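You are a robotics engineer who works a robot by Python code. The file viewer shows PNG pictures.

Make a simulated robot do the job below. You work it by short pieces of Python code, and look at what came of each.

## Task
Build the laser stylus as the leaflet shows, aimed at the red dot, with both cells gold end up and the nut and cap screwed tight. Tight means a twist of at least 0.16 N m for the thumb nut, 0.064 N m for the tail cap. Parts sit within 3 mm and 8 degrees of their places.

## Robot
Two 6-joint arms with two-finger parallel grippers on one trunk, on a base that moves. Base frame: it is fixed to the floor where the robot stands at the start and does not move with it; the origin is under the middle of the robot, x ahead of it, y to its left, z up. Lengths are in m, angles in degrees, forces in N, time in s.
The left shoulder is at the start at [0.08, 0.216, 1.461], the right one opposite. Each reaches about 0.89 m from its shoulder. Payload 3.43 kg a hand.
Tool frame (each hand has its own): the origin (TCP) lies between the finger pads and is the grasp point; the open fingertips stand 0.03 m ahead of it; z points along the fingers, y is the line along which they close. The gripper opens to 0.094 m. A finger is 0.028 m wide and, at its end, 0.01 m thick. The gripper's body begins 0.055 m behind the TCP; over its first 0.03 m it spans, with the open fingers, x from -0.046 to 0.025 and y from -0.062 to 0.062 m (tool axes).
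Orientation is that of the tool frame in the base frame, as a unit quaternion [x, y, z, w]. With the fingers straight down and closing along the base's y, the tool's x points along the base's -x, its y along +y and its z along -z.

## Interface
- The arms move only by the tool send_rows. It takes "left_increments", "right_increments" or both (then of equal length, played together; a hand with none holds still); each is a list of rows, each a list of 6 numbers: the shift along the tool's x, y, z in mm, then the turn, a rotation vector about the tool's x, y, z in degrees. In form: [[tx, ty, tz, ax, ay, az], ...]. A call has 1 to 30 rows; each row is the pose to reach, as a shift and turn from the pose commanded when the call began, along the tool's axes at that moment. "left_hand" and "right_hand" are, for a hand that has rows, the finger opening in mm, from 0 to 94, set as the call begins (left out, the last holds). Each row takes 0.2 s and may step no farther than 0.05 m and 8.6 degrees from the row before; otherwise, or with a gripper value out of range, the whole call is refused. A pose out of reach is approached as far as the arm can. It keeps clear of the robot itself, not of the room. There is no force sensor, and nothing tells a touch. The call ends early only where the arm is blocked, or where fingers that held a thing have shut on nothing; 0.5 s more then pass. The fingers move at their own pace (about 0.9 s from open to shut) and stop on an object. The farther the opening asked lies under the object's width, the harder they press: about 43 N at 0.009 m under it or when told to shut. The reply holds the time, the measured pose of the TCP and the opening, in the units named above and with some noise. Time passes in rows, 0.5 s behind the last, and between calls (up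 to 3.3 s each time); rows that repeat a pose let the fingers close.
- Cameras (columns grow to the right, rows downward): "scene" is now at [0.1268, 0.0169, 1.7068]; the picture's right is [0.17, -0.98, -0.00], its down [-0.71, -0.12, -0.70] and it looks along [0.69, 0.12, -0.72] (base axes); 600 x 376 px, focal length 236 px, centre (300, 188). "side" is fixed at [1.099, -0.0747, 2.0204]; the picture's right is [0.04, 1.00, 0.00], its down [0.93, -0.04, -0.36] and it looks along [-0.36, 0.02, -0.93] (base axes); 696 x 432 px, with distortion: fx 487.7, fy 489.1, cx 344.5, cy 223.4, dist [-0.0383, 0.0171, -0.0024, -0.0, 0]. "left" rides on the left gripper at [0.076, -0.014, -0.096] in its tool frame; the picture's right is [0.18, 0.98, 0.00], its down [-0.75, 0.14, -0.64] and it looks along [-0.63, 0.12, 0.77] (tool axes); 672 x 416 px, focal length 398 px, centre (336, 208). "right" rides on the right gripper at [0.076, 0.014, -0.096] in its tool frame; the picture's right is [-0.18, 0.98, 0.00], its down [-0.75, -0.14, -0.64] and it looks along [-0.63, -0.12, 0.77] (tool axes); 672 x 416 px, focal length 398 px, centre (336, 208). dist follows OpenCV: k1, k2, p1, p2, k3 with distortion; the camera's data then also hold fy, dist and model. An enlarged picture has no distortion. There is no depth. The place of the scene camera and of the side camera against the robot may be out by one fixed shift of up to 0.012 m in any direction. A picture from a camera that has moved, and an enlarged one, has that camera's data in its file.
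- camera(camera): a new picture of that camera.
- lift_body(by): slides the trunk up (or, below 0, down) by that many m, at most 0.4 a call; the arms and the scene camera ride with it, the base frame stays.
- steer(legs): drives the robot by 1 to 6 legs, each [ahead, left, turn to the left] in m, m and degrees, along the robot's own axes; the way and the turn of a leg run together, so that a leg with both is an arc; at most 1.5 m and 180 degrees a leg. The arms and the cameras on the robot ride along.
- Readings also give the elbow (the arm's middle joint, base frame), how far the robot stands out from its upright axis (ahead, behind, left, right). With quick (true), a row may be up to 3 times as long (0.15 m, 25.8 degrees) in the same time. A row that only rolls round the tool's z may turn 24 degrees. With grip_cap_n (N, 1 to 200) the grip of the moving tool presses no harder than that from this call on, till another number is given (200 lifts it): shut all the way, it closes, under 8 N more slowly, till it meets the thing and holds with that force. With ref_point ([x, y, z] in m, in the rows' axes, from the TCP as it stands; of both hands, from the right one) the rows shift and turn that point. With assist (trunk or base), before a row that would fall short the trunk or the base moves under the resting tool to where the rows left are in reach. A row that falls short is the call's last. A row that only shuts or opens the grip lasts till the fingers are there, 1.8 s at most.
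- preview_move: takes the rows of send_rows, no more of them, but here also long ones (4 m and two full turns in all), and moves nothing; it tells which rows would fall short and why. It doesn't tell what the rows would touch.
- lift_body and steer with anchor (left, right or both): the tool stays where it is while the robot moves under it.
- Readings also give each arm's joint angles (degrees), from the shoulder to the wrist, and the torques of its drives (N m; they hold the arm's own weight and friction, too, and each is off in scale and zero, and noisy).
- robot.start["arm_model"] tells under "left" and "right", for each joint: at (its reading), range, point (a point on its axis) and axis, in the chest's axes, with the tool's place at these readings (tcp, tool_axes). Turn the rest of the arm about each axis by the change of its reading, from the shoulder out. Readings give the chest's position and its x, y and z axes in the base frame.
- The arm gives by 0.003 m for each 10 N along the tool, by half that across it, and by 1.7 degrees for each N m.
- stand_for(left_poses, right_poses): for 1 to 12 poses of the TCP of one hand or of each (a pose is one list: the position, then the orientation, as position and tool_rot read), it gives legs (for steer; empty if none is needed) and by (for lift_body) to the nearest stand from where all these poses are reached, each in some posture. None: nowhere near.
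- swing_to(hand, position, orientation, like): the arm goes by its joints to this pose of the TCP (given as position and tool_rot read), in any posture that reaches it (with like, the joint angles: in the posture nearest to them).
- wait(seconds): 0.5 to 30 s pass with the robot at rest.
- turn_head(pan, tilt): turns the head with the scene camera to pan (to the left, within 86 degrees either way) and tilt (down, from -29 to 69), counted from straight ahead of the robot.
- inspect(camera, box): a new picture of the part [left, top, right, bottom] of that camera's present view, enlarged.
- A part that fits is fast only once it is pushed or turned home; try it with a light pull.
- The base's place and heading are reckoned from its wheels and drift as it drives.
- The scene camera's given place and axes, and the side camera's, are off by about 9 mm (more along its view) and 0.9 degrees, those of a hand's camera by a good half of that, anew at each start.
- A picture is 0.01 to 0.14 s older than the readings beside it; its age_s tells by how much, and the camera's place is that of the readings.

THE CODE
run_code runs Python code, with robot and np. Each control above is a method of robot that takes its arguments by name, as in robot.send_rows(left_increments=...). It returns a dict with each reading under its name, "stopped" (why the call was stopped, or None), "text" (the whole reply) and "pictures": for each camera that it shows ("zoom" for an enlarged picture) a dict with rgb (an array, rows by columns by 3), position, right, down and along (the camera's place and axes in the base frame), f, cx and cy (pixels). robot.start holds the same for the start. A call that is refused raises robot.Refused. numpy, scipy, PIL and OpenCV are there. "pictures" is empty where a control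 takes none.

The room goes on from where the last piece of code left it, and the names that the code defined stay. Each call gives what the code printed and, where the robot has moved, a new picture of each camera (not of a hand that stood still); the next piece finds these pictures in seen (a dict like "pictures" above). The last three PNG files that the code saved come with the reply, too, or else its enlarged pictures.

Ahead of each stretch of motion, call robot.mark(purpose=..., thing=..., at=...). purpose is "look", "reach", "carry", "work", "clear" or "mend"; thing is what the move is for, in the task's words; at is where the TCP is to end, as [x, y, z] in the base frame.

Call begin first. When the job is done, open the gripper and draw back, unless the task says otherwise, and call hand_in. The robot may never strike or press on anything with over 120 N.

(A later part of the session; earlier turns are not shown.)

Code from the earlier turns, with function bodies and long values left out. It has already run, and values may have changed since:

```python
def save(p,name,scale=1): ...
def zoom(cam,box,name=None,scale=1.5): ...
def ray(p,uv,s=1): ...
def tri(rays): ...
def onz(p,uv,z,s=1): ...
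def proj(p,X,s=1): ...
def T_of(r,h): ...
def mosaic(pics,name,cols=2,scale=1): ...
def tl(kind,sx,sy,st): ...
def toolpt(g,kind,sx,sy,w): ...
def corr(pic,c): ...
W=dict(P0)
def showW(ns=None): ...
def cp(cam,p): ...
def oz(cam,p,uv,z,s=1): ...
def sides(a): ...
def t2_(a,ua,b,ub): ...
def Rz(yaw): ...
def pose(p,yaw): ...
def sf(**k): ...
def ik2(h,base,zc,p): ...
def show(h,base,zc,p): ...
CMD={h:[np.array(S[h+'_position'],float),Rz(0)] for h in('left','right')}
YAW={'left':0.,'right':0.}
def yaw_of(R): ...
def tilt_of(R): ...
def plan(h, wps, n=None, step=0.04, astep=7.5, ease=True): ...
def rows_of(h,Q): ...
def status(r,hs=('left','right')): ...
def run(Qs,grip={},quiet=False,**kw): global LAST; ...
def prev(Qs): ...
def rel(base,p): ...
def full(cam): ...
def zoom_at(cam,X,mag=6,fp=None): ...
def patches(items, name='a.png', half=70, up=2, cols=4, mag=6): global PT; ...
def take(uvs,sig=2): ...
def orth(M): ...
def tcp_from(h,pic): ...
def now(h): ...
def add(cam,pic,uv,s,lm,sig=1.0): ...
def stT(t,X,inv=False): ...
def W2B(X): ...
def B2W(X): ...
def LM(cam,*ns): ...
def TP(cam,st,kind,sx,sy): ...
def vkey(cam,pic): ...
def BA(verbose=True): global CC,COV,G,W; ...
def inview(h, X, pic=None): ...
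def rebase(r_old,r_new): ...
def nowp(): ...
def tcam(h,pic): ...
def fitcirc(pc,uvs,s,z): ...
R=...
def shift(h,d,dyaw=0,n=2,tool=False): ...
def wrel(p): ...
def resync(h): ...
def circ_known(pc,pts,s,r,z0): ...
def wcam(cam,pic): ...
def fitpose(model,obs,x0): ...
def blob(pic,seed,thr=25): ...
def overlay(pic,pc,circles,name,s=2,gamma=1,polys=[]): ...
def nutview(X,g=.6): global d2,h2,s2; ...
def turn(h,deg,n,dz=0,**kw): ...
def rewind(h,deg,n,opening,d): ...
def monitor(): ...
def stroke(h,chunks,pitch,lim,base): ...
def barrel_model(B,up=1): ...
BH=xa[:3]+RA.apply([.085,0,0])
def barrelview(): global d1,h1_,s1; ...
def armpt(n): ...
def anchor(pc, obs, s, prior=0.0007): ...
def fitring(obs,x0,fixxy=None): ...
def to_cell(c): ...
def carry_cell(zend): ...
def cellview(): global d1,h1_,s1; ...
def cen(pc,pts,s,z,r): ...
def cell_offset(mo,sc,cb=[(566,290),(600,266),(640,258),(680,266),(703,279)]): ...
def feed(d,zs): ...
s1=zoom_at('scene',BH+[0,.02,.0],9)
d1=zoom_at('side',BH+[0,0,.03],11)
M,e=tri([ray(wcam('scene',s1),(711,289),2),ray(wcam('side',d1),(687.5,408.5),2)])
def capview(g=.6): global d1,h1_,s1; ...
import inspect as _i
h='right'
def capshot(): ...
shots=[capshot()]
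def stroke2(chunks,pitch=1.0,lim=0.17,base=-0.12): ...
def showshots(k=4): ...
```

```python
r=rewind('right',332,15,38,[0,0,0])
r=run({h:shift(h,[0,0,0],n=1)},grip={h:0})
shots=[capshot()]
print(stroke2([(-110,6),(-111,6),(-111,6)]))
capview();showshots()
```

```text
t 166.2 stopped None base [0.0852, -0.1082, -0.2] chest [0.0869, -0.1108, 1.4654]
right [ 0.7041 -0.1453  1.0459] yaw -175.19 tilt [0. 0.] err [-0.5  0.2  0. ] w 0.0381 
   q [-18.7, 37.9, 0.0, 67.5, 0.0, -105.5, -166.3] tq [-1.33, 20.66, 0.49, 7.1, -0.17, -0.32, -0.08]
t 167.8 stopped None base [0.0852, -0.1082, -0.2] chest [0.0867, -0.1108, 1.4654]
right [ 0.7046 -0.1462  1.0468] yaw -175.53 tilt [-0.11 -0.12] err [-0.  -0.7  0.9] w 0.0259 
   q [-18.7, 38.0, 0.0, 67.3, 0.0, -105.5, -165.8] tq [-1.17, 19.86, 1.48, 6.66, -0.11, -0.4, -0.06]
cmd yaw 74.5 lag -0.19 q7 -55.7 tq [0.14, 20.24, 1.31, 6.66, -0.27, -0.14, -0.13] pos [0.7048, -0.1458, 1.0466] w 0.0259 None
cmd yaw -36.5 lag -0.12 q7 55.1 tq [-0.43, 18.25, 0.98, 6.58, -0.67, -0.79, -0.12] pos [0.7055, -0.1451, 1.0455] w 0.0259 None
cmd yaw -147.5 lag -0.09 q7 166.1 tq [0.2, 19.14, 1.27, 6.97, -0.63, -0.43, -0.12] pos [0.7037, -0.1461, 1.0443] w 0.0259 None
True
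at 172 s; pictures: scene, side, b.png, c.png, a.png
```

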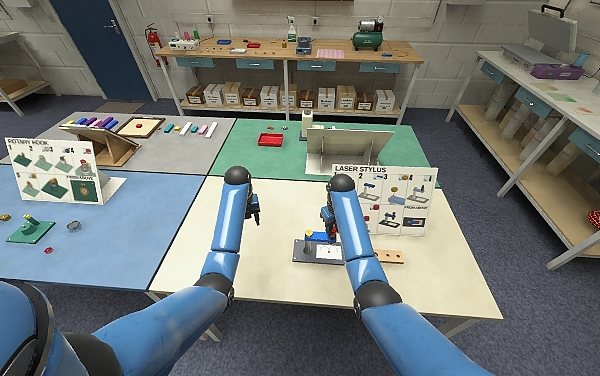

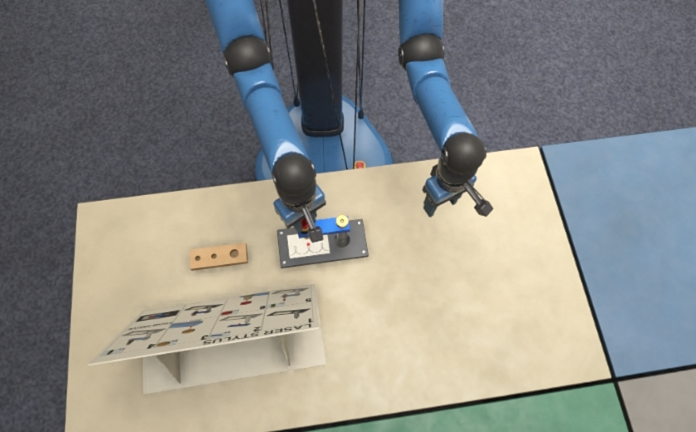

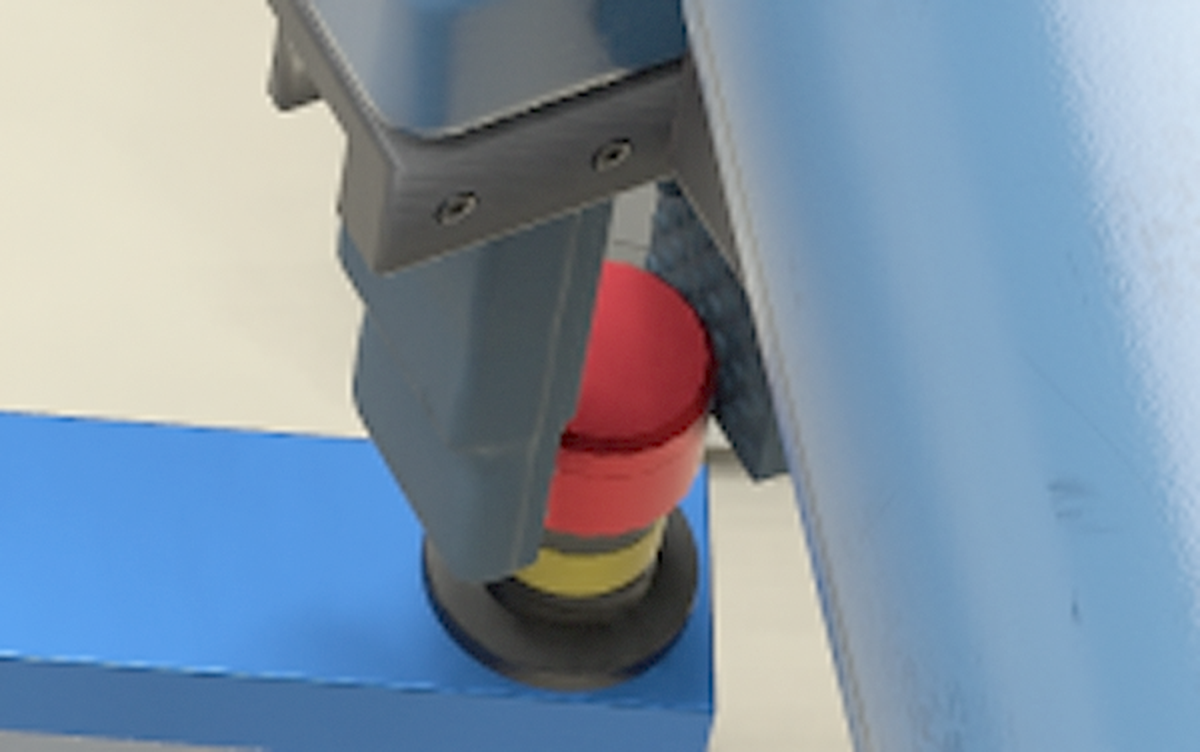

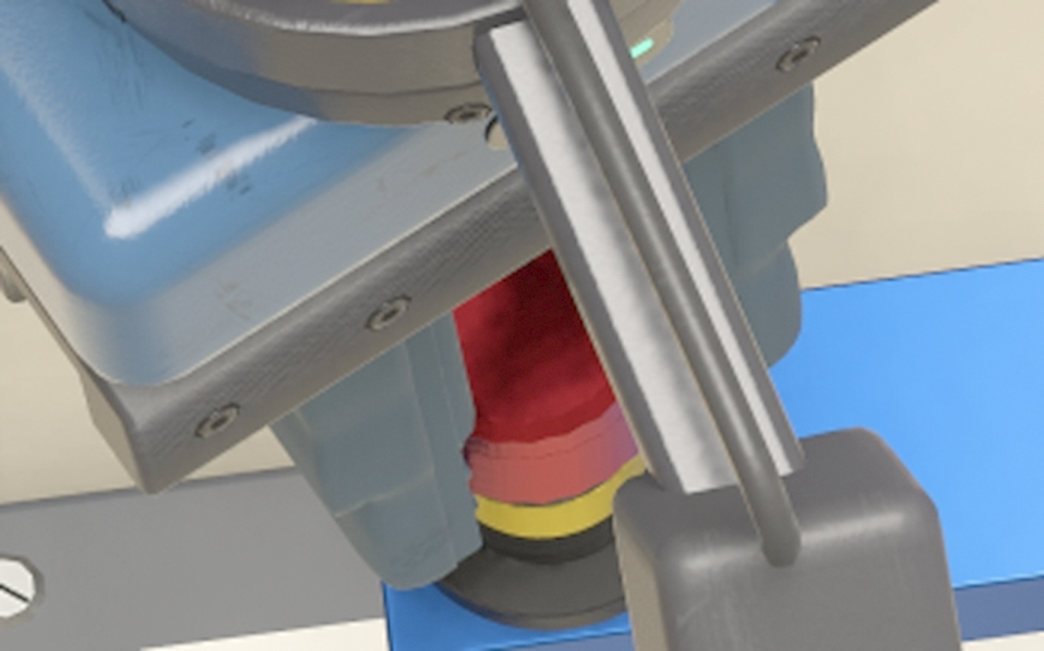

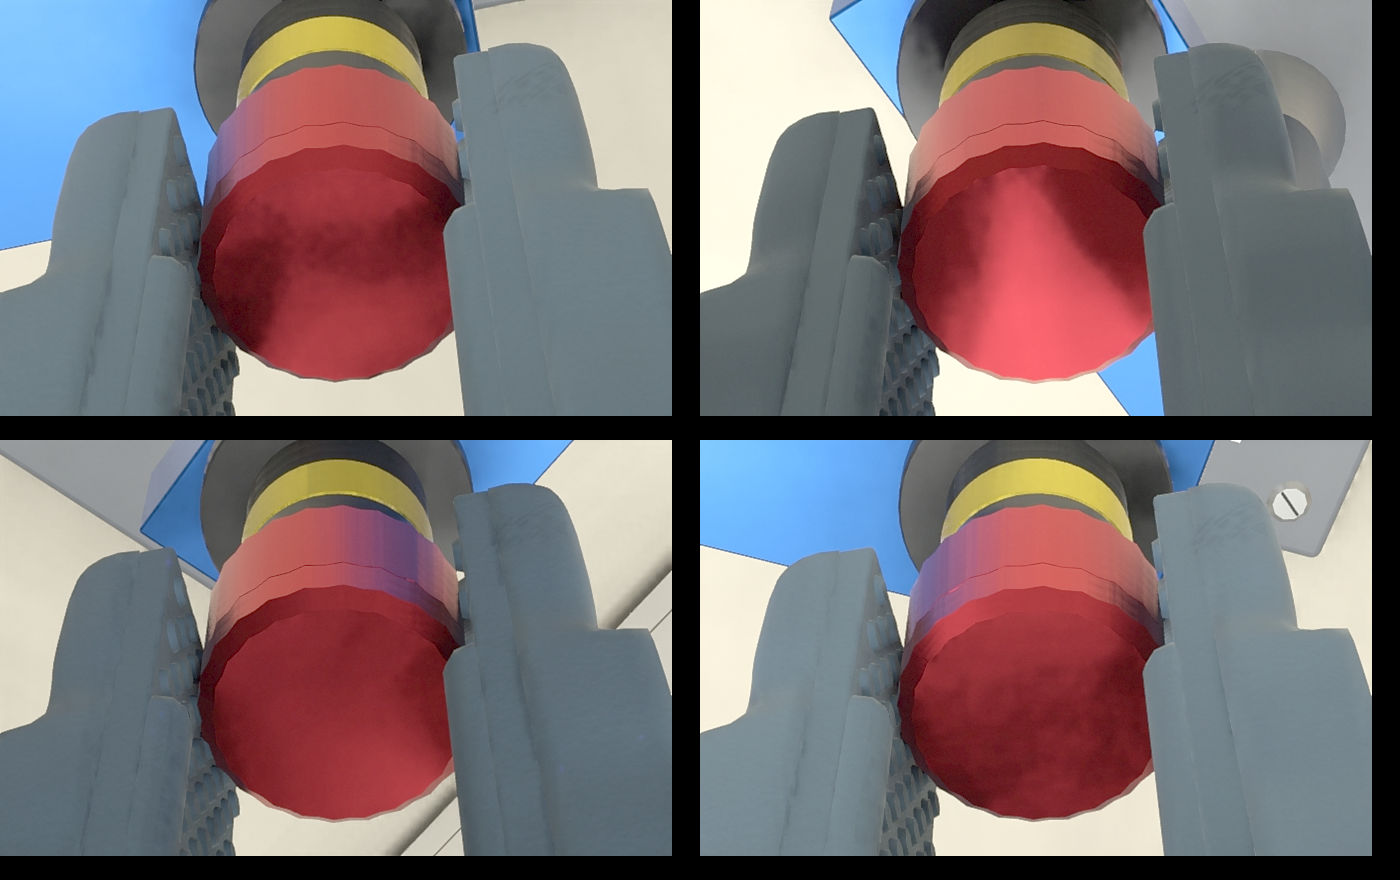

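```python
r=rewind('right',332,15,38,[0,0,0])
r=run({h:shift(h,[0,0,0],n=1)},grip={h:0})
shots=[capshot()]
print(stroke2([(-110,6),(-111,6),(-111,6)],pitch=.75,lim=.13))
capview();showshots()
```

```text
t 176.8 stopped None base [0.0852, -0.1082, -0.2] chest [0.0869, -0.1108, 1.4654]
right [ 0.7052 -0.146   1.0453] yaw -175.18 tilt [-0.23  0.1 ] err [ 0.6 -0.5  0.3] w 0.0379 
   q [-18.7, 38.0, 0.0, 67.3, 0.0, -105.4, -166.2] tq [-0.86, 21.16, 1.65, 7.35, -0.19, -0.47, -0.07]
t 178.1 stopped None base [0.0852, -0.1082, -0.2] chest [0.0866, -0.1108, 1.4654]
right [ 0.7053 -0.1459  1.0449] yaw -175.53 tilt [-0.11 -0.  ] err [ 0.7 -0.4 -0.1] w 0.0258 
   q [-18.7, 38.1, 0.0, 67.0, 0.0, -105.3, -165.9] tq [-0.91, 20.12, 1.99, 6.42, -0.2, -0.33, -0.19]
cmd yaw 74.5 lag -0.03 q7 -56.0 tq [-1.15, 21.54, 0.77, 7.6, -0.28, -0.21, -0.01] pos [0.7053, -0.1465, 1.0451] w 0.0265 None
cmd yaw -36.5 lag 0.03 q7 55.0 tq [-2.71, 20.68, 0.93, 7.64, 0.5, 0.24, 0.09] pos [0.7047, -0.1489, 1.0449] w 0.0266 None
False
at 181 s; pictures: scene, right, side, b.png, c.png, a.png
```

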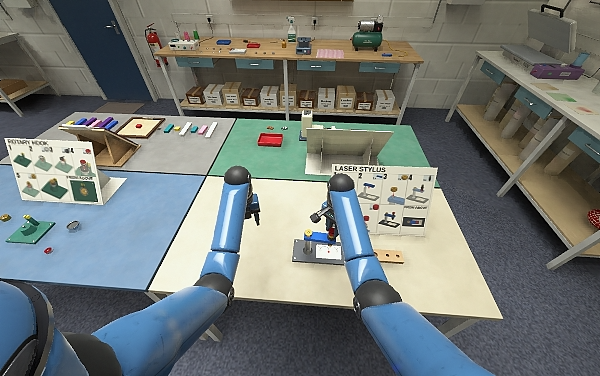

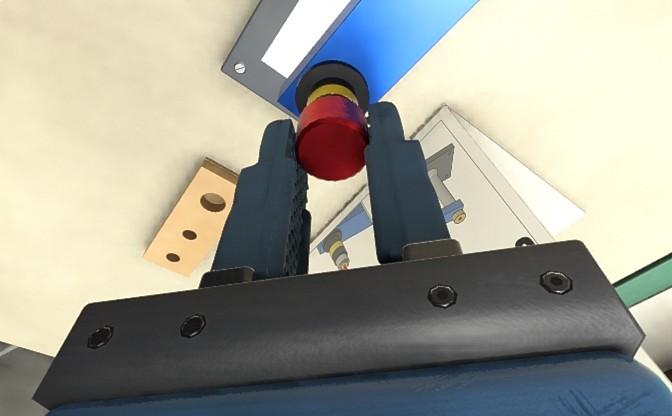

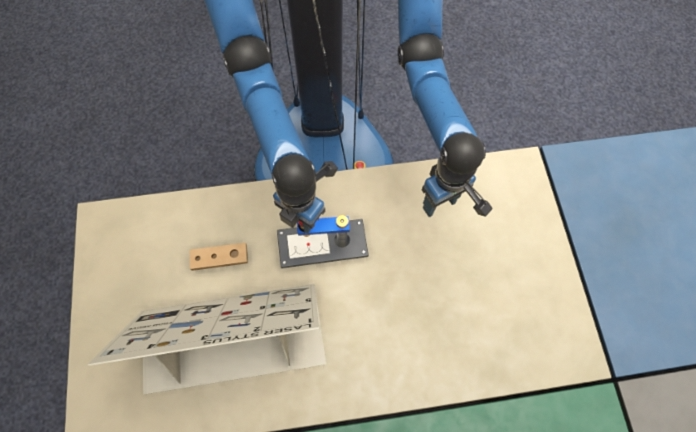

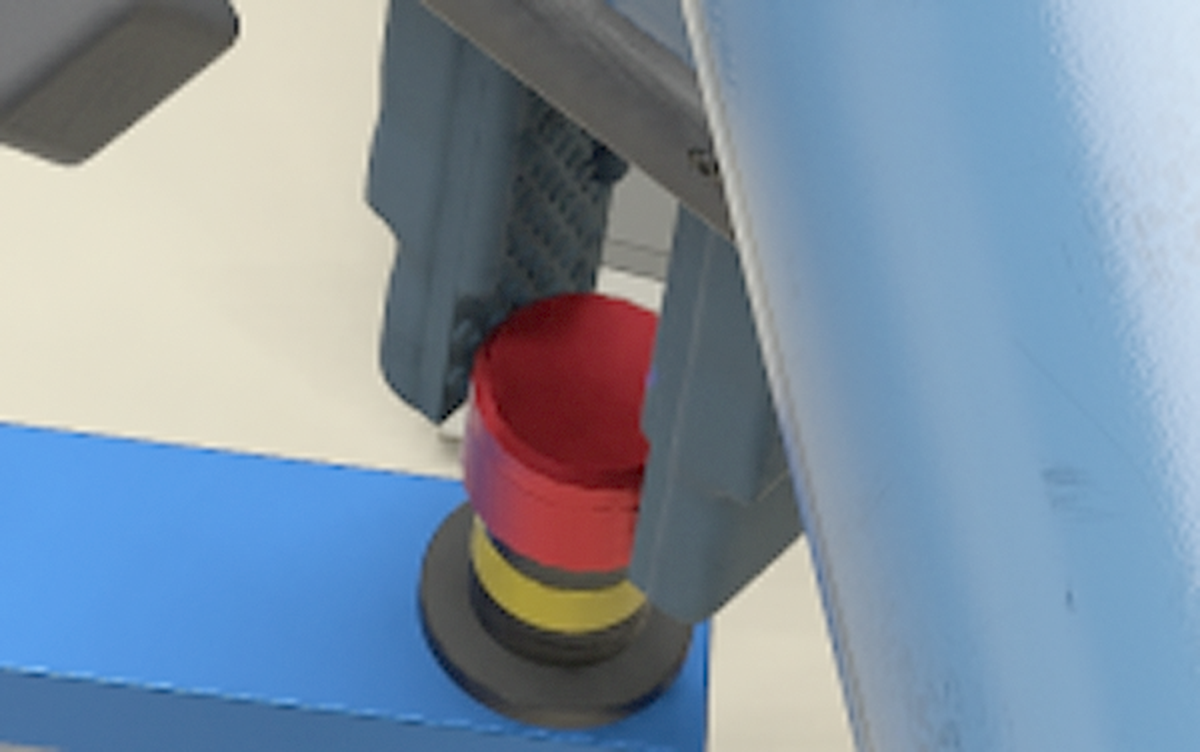

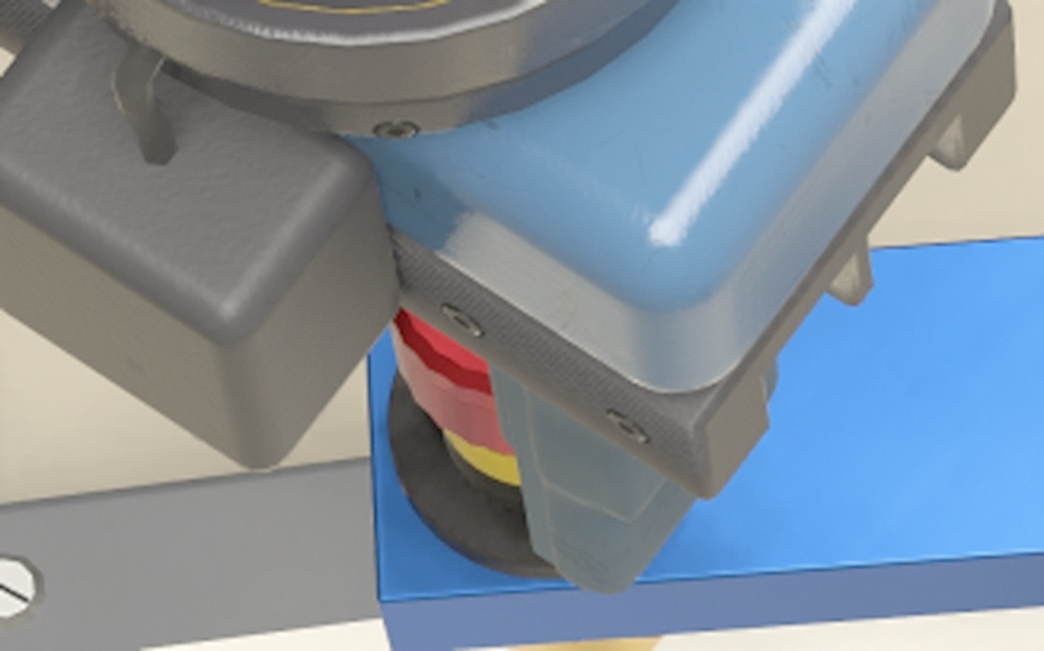

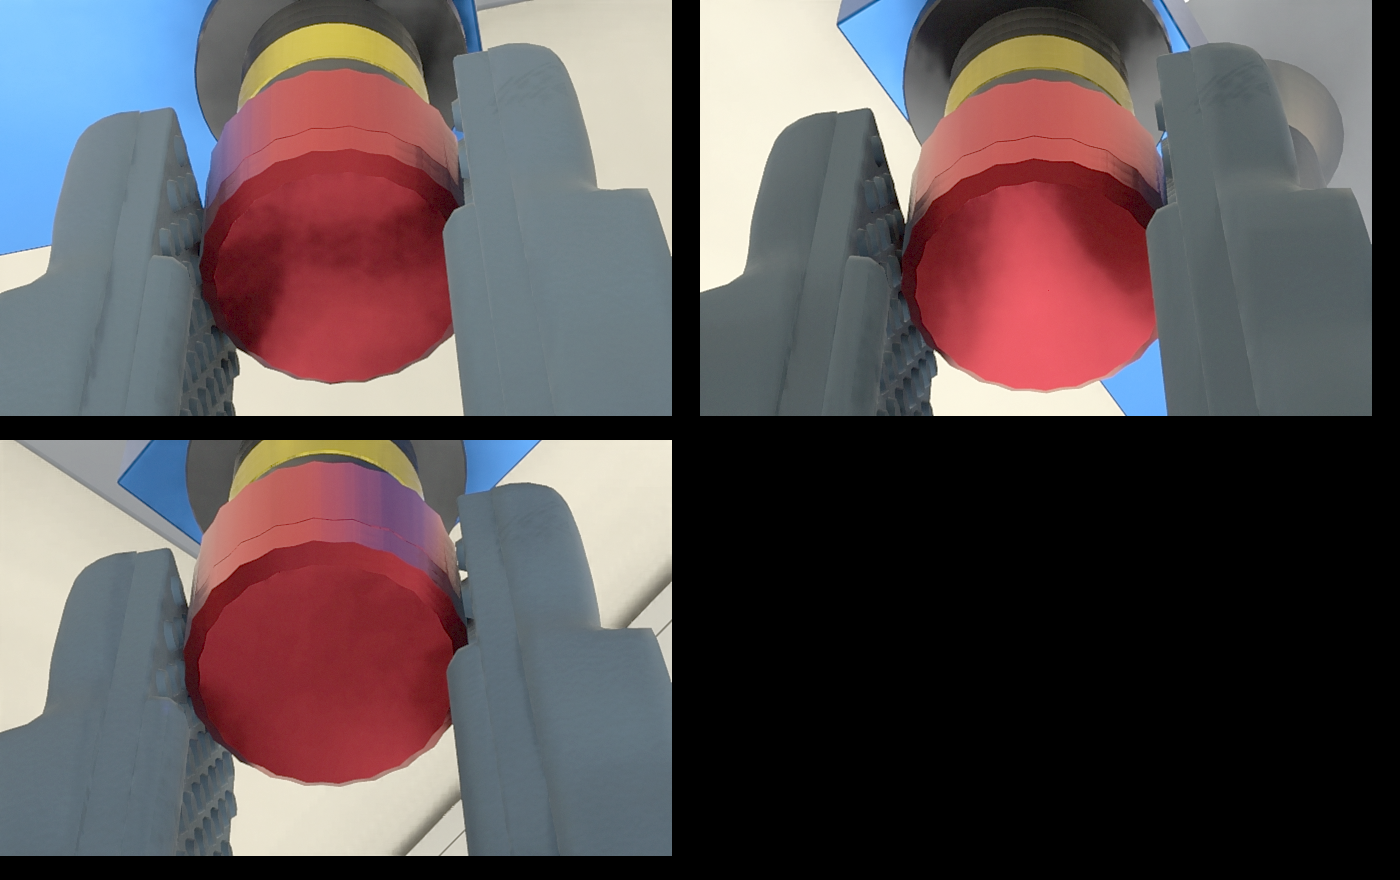

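```python
ps,pd=wcam('scene',s1),wcam('side',d1)
fl3=fitring([(ps,2,[(418,595),(440,662),(495,712),(565,728),(635,710),(680,665),(440,530)]),(pd,1.5,[(388,420),(405,490),(450,545),(520,575),(550,577)])],[M[0],M[1],M[2]-.03,.016])
cb3=fitring([(ps,2,[(465,490),(500,540),(545,563),(600,571),(630,565)]),(pd,1.5,[(398,380),(425,415),(460,440),(500,453)])],[M[0],M[1],M[2],.0134])
print(now('right')[0],CMD['right'][0],W['dot'],BH)
z=zoom_at('side',BH+[0,0,.03],11);save(z,'a.png',2)
z=zoom_at('side',BH+[0,.03,0],6);save(z,'b.png',2)
z=zoom_at('scene',BH+[0,.03,0],7);save(z,'c.png',2)
print({k:np.round(v,4) for k,v in W.items()})
```

```text
ring [ 0.69902 -0.14605  0.98535  0.01601] rms mm 0.177
ring [ 0.69919 -0.14632  1.01365  0.01375] rms mm 0.068
[ 0.70364684 -0.14856448  1.04592401] [ 0.70461471 -0.14552247  1.04449514] [ 0.70425132 -0.1459869   0.87164898] [ 0.70432014 -0.1457238   0.98415712]
{'sFL': array([ 0.7295, -0.0086,  0.8725]), 'sFR': array([ 0.7494, -0.2054,  0.8724]), 'sNL': array([ 0.6521, -0.0165,  0.8724]), 'sNR': array([ 0.672 , -0.2134,  0.8724]), 'dot': array([ 0.7043, -0.146 ,  0.8716]), 'pFL': array([ 0.7292, -0.093 ,  0.8716]), 'pFR': array([ 0.7392, -0.1927,  0.8716]), 'pNL': array([ 0.6694, -0.0991,  0.8717]), 'pNR': array([ 0.6795, -0.1987,  0.8717]), 'stud': array([ 0.6958, -0.0614,  0.9992]), 'barrel': array([ 0.7232, -0.3297,  0.9488]), 'c1': array([ 0.728 , -0.3794,  0.8919]), 'c2': array([ 0.7319, -0.4192,  0.8919]), 'wFL': array([ 0.7447, -0.298 ,  0.8745]), 'wFR': array([ 0.7587, -0.4364,  0.8745]), 'wNL': array([ 0.6955, -0.3025,  0.8744]), 'wNR': array([ 0.7096, -0.4415,  0.8744]), 'aFL': array([1.0371, 0.1121, 0.875 ]), 'aFR': array([1.0312, 0.079 , 0.8751]), 'aNL': array([0.9205, 0.133 , 0.875 ]), 'aNR': array([0.9145, 0.0998, 0.8751]),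 'nut': array([0.9198, 0.4115, 0.8751]), 'cap': array([ 0.5644, -0.0416,  0.8764]), 'tNR': array([ 0.5656, -0.7515,  0.8579]), 'tNL': array([0.44  , 0.4903, 0.8579]), 'tFL': array([1.0555, 0.5527, 0.8579]), 'h1': array([0.9254, 0.1082, 0.8751]), 'h2': array([0.9277, 0.1214, 0.8751]), 'h3': array([0.9409, 0.119 , 0.8751]), 'h4': array([0.9385, 0.1059, 0.8751]), 'H1': array([1.0043, 0.0899, 0.8751]), 'H2': array([1.0079, 0.1113, 0.8751]), 'H3': array([1.0294, 0.1074, 0.8751]), 'H4': array([1.0255, 0.0861, 0.8751])}
at 181 s; pictures: a.png, b.png, c.png
```

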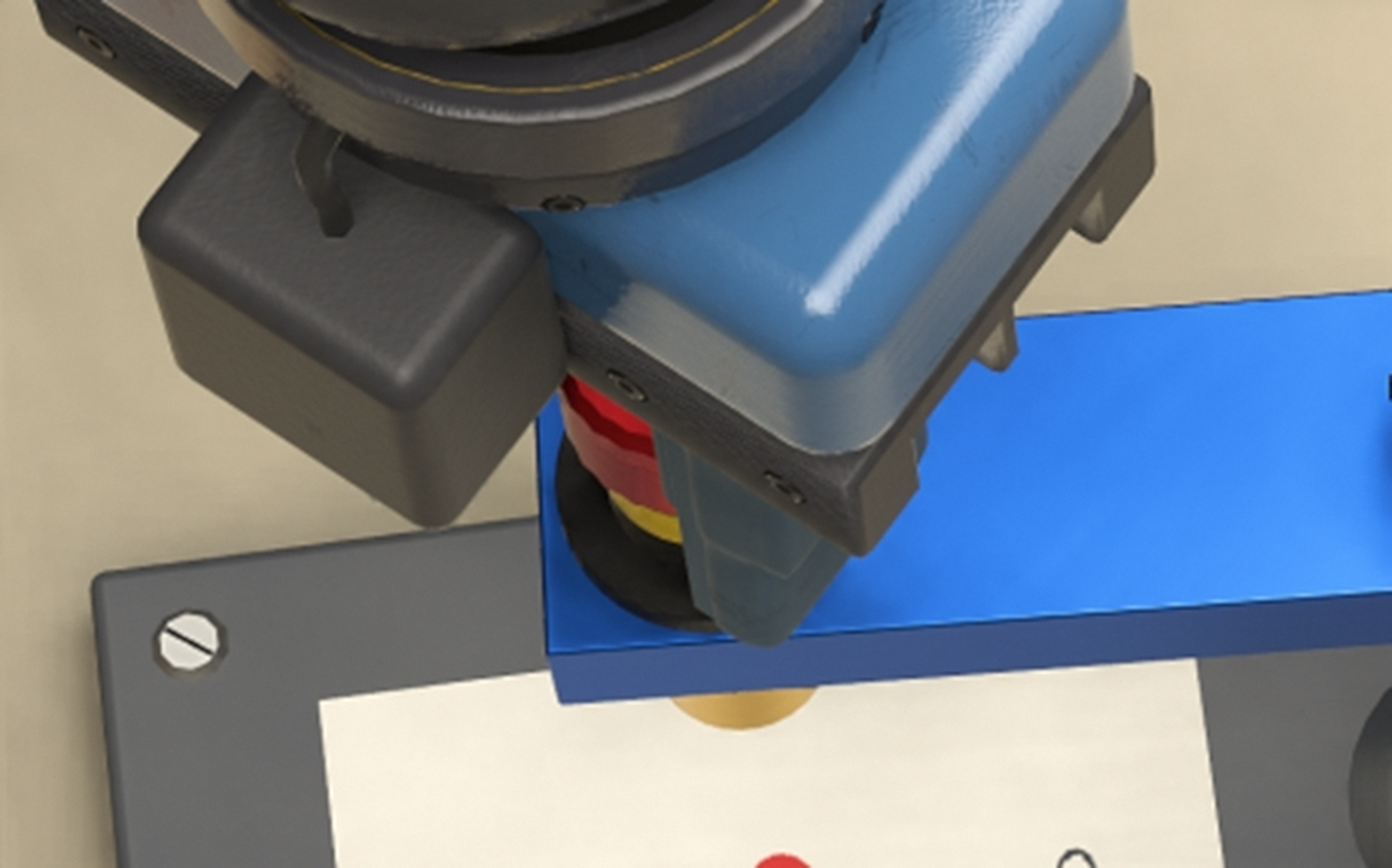

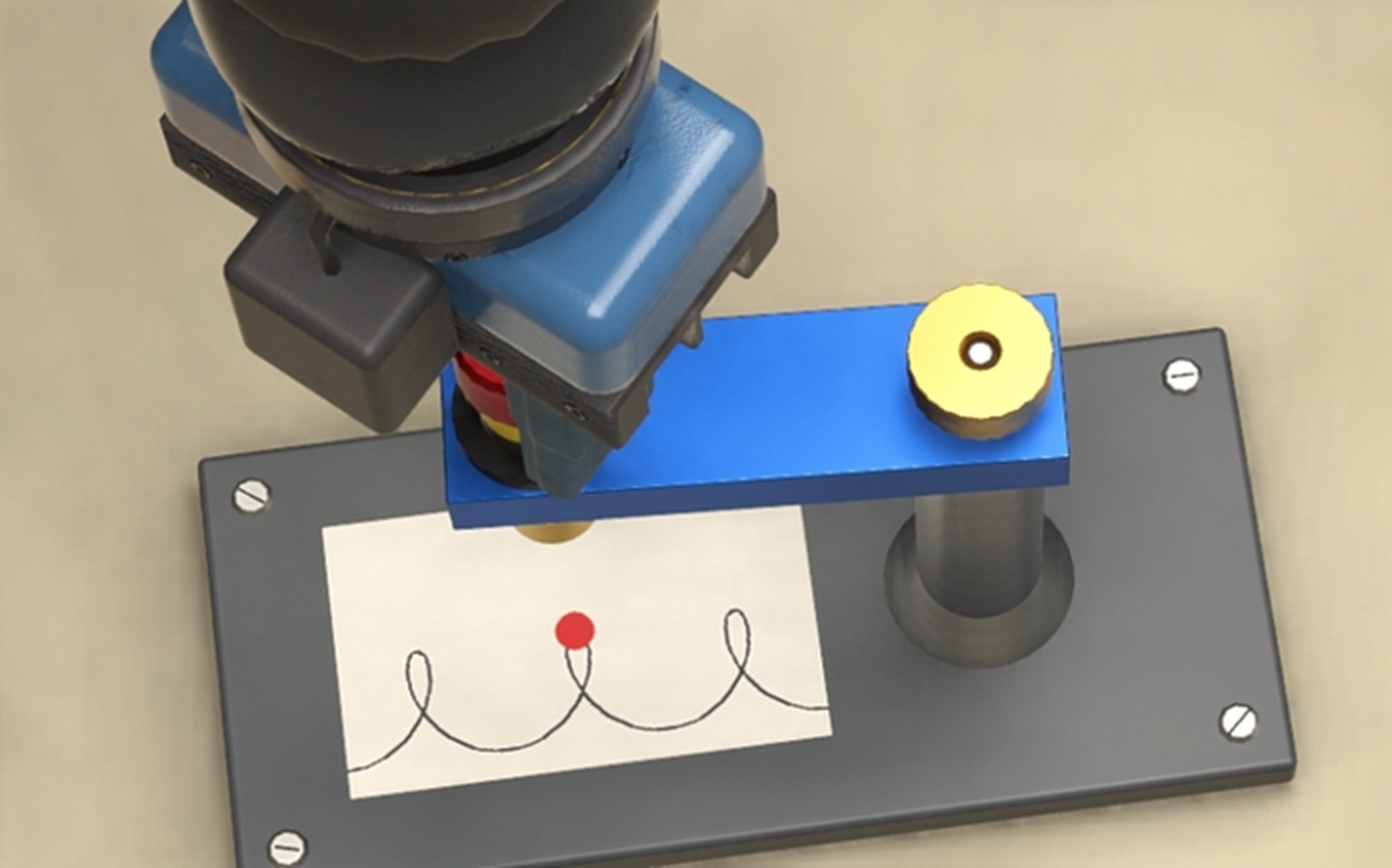

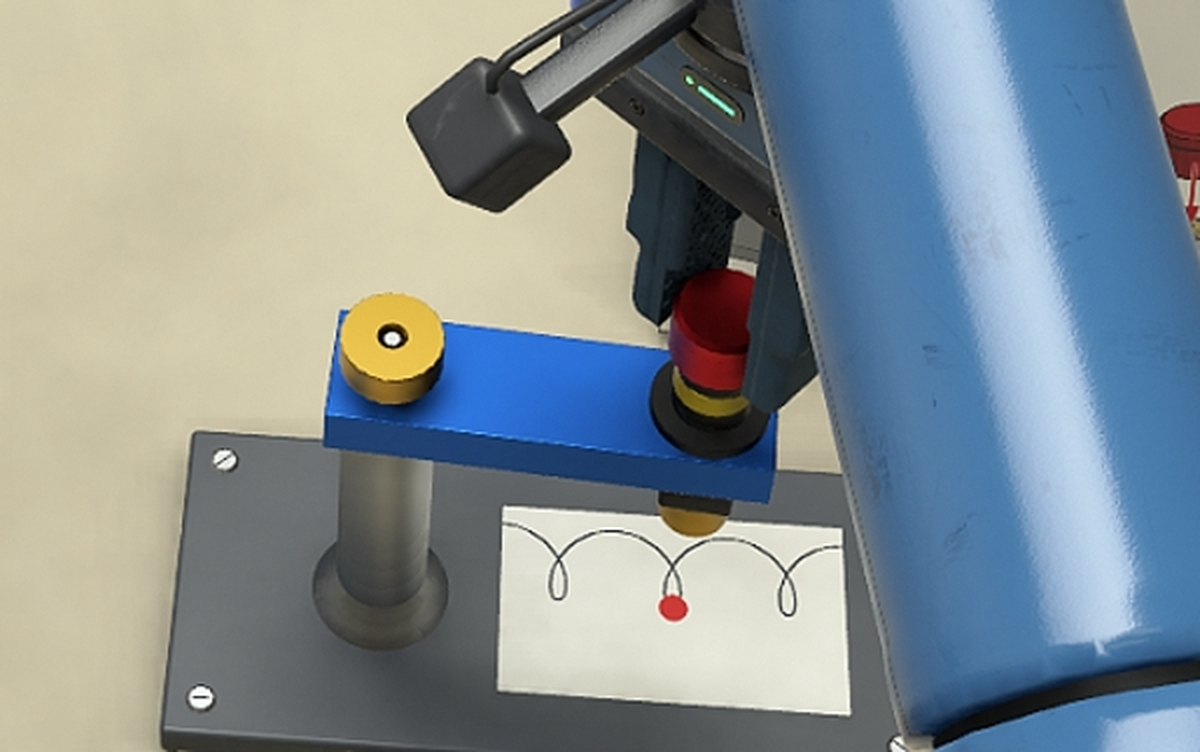

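```python
nut0=zoom_at('side',W['stud'],24)
robot.mark(purpose="mend",thing="aim the stylus at the red dot again",at=[0.7095,-0.1481,1.0445])
p=CMD[h][0].copy();tg=np.array([0.7095,-0.1481,p[2]])
r=run({h:np.array([list(p+(tg-p)*a)+[YAW[h]] for a in(.15,.4,.65,.87,1)])})
nut1=zoom_at('side',W['stud'],24)
capview()
z=zoom_at('side',BH+[0,0,.03],11)
mosaic([nut0,nut1,z,zoom_at('scene',BH+[0,.03,0],7)],'a.png')
```

```text
t 182.4 stopped None base [0.0852, -0.1081, -0.2] chest [0.0861, -0.1104, 1.4642]
right [ 0.7081 -0.1487  1.0454] yaw -36.36 tilt [-0.22  0.07] err [-1.4 -0.6  0.9] w 0.0262 
   q [-18.2, 38.7, 0.0, 65.8, 0.1, -104.8, 54.4] tq [0.26, 21.26, 1.72, 7.24, -0.61, 0.09, -0.06]
at 182 s; pictures: scene, right, side, b.png, c.png, a.png
```

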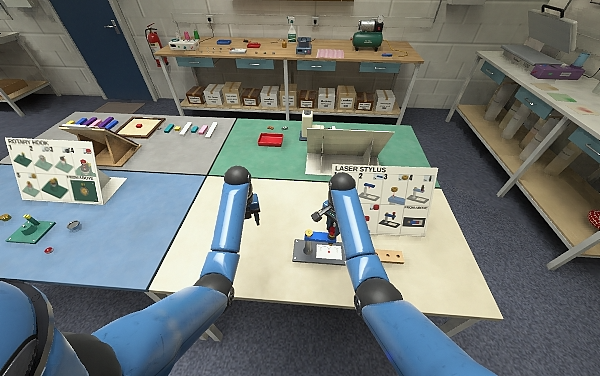

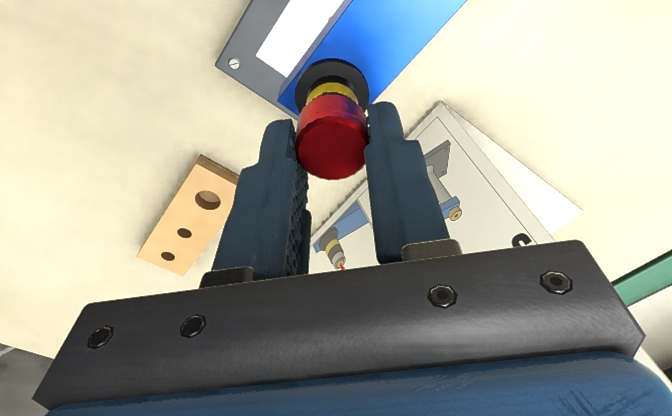

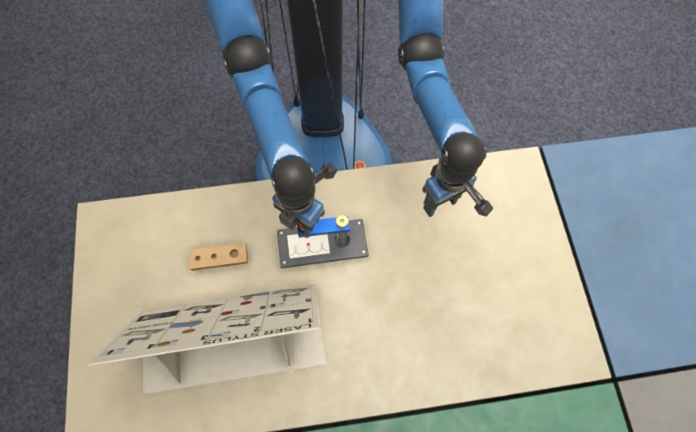

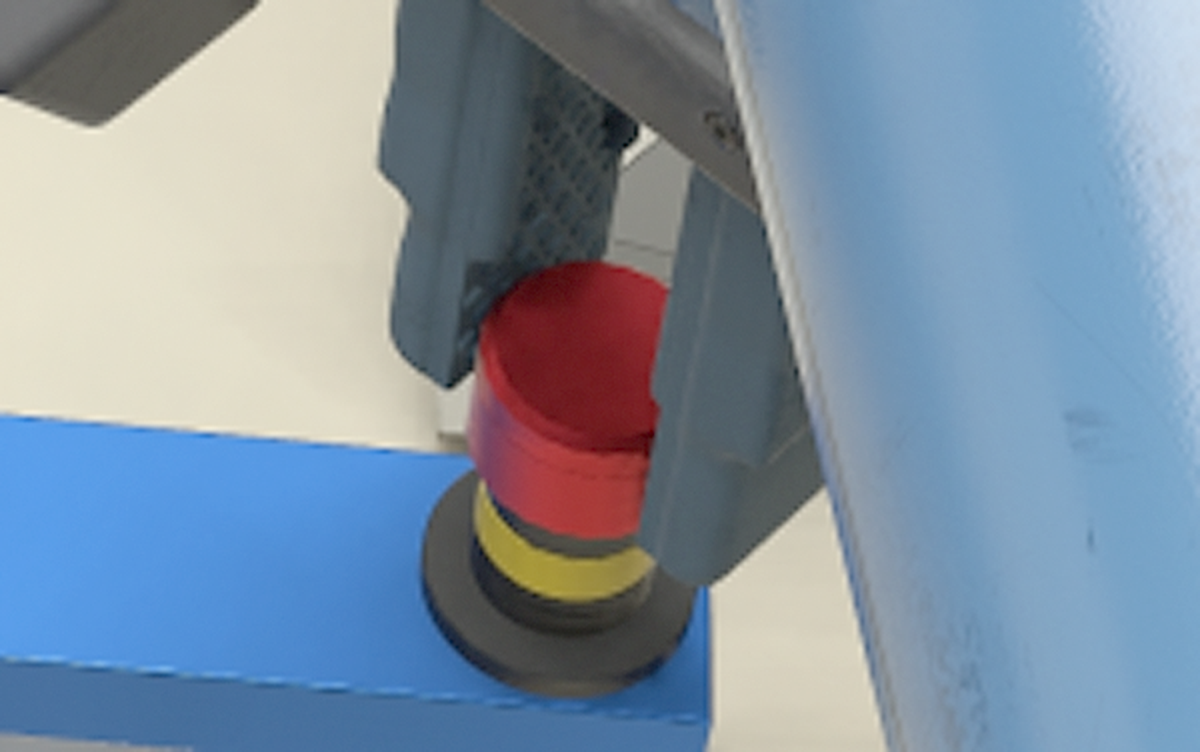

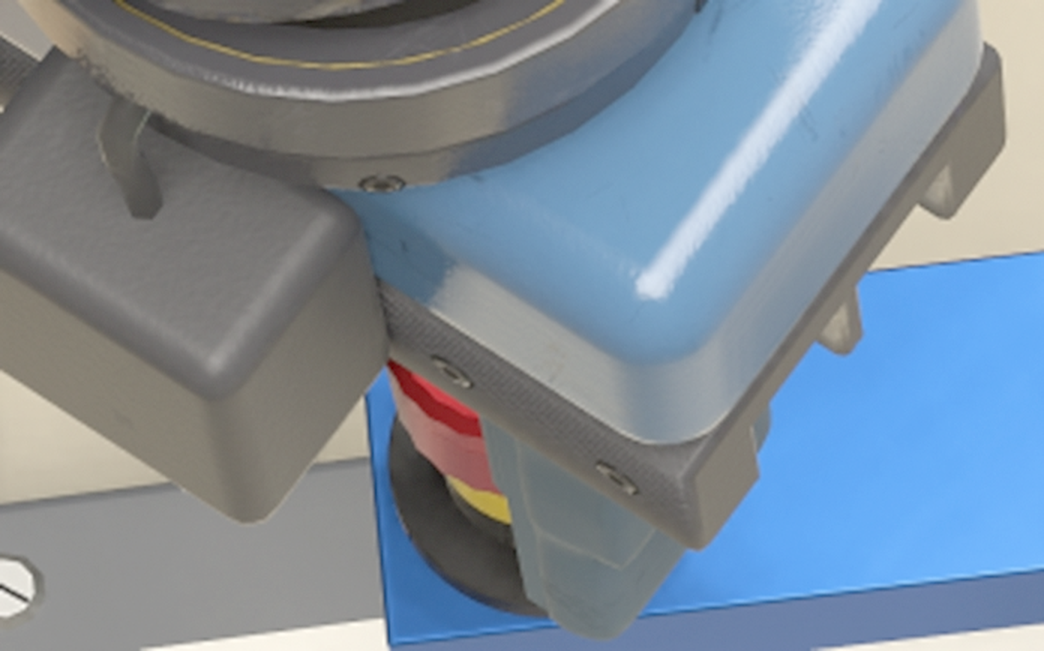

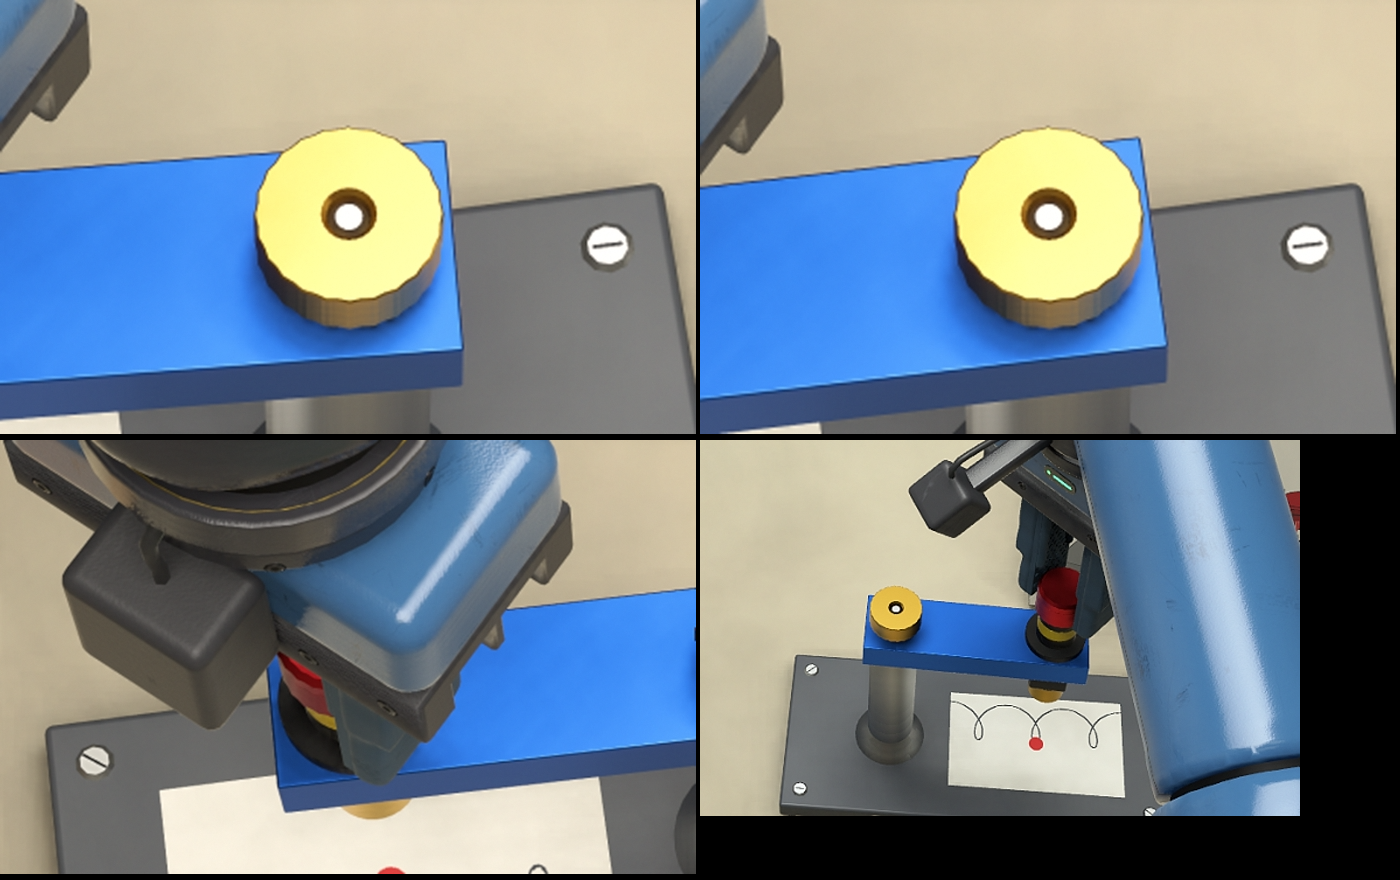

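```python
ps,pd=wcam('scene',s1),wcam('side',d1)
a=onz(pd,(388,644),.9839,1.5);b=onz(pd,(1044,567),.9848,1.5);ang=np.degrees(np.arctan2(a[0]-b[0],b[1]-a[1]));print(a,b,ang,'off mm',np.radians(5.75-ang)*85)
fl3=fitring([(ps,2,[(421,565),(445,632),(500,682),(568,698),(638,680),(683,635),(443,500)]),(pd,1.5,[(391,462),(408,532),(453,586),(520,615)])],[M[0],M[1],M[2]-.03,.016])
r=run({h:shift(h,[1.8,0.3,0],n=3)})
capview()
z=zoom_at('side',BH+[0,0,.03],11);save(z,'a.png',2)
```

```text
[ 0.72098562 -0.16246533  0.9839    ] [ 0.71562731 -0.097632    0.9848    ] 4.7246175374115476 off mm 1.5211855054719663
ring [ 0.70315 -0.14607  0.98513  0.01593] rms mm 0.216
t 183.2 stopped None base [0.0852, -0.1082, -0.2] chest [0.0865, -0.1106, 1.4642]
right [ 0.711  -0.1494  1.0454] yaw -36.36 tilt [-0.29 -0.15] err [-0.3 -1.6  0.9] w 0.0262 
   q [-18.3, 39.1, 0.0, 65.2, 0.0, -104.6, 54.4] tq [-0.92, 20.8, 1.08, 8.21, -0.4, -0.06, 0.01]
at 183 s; pictures: scene, side, b.png, c.png, a.png
```

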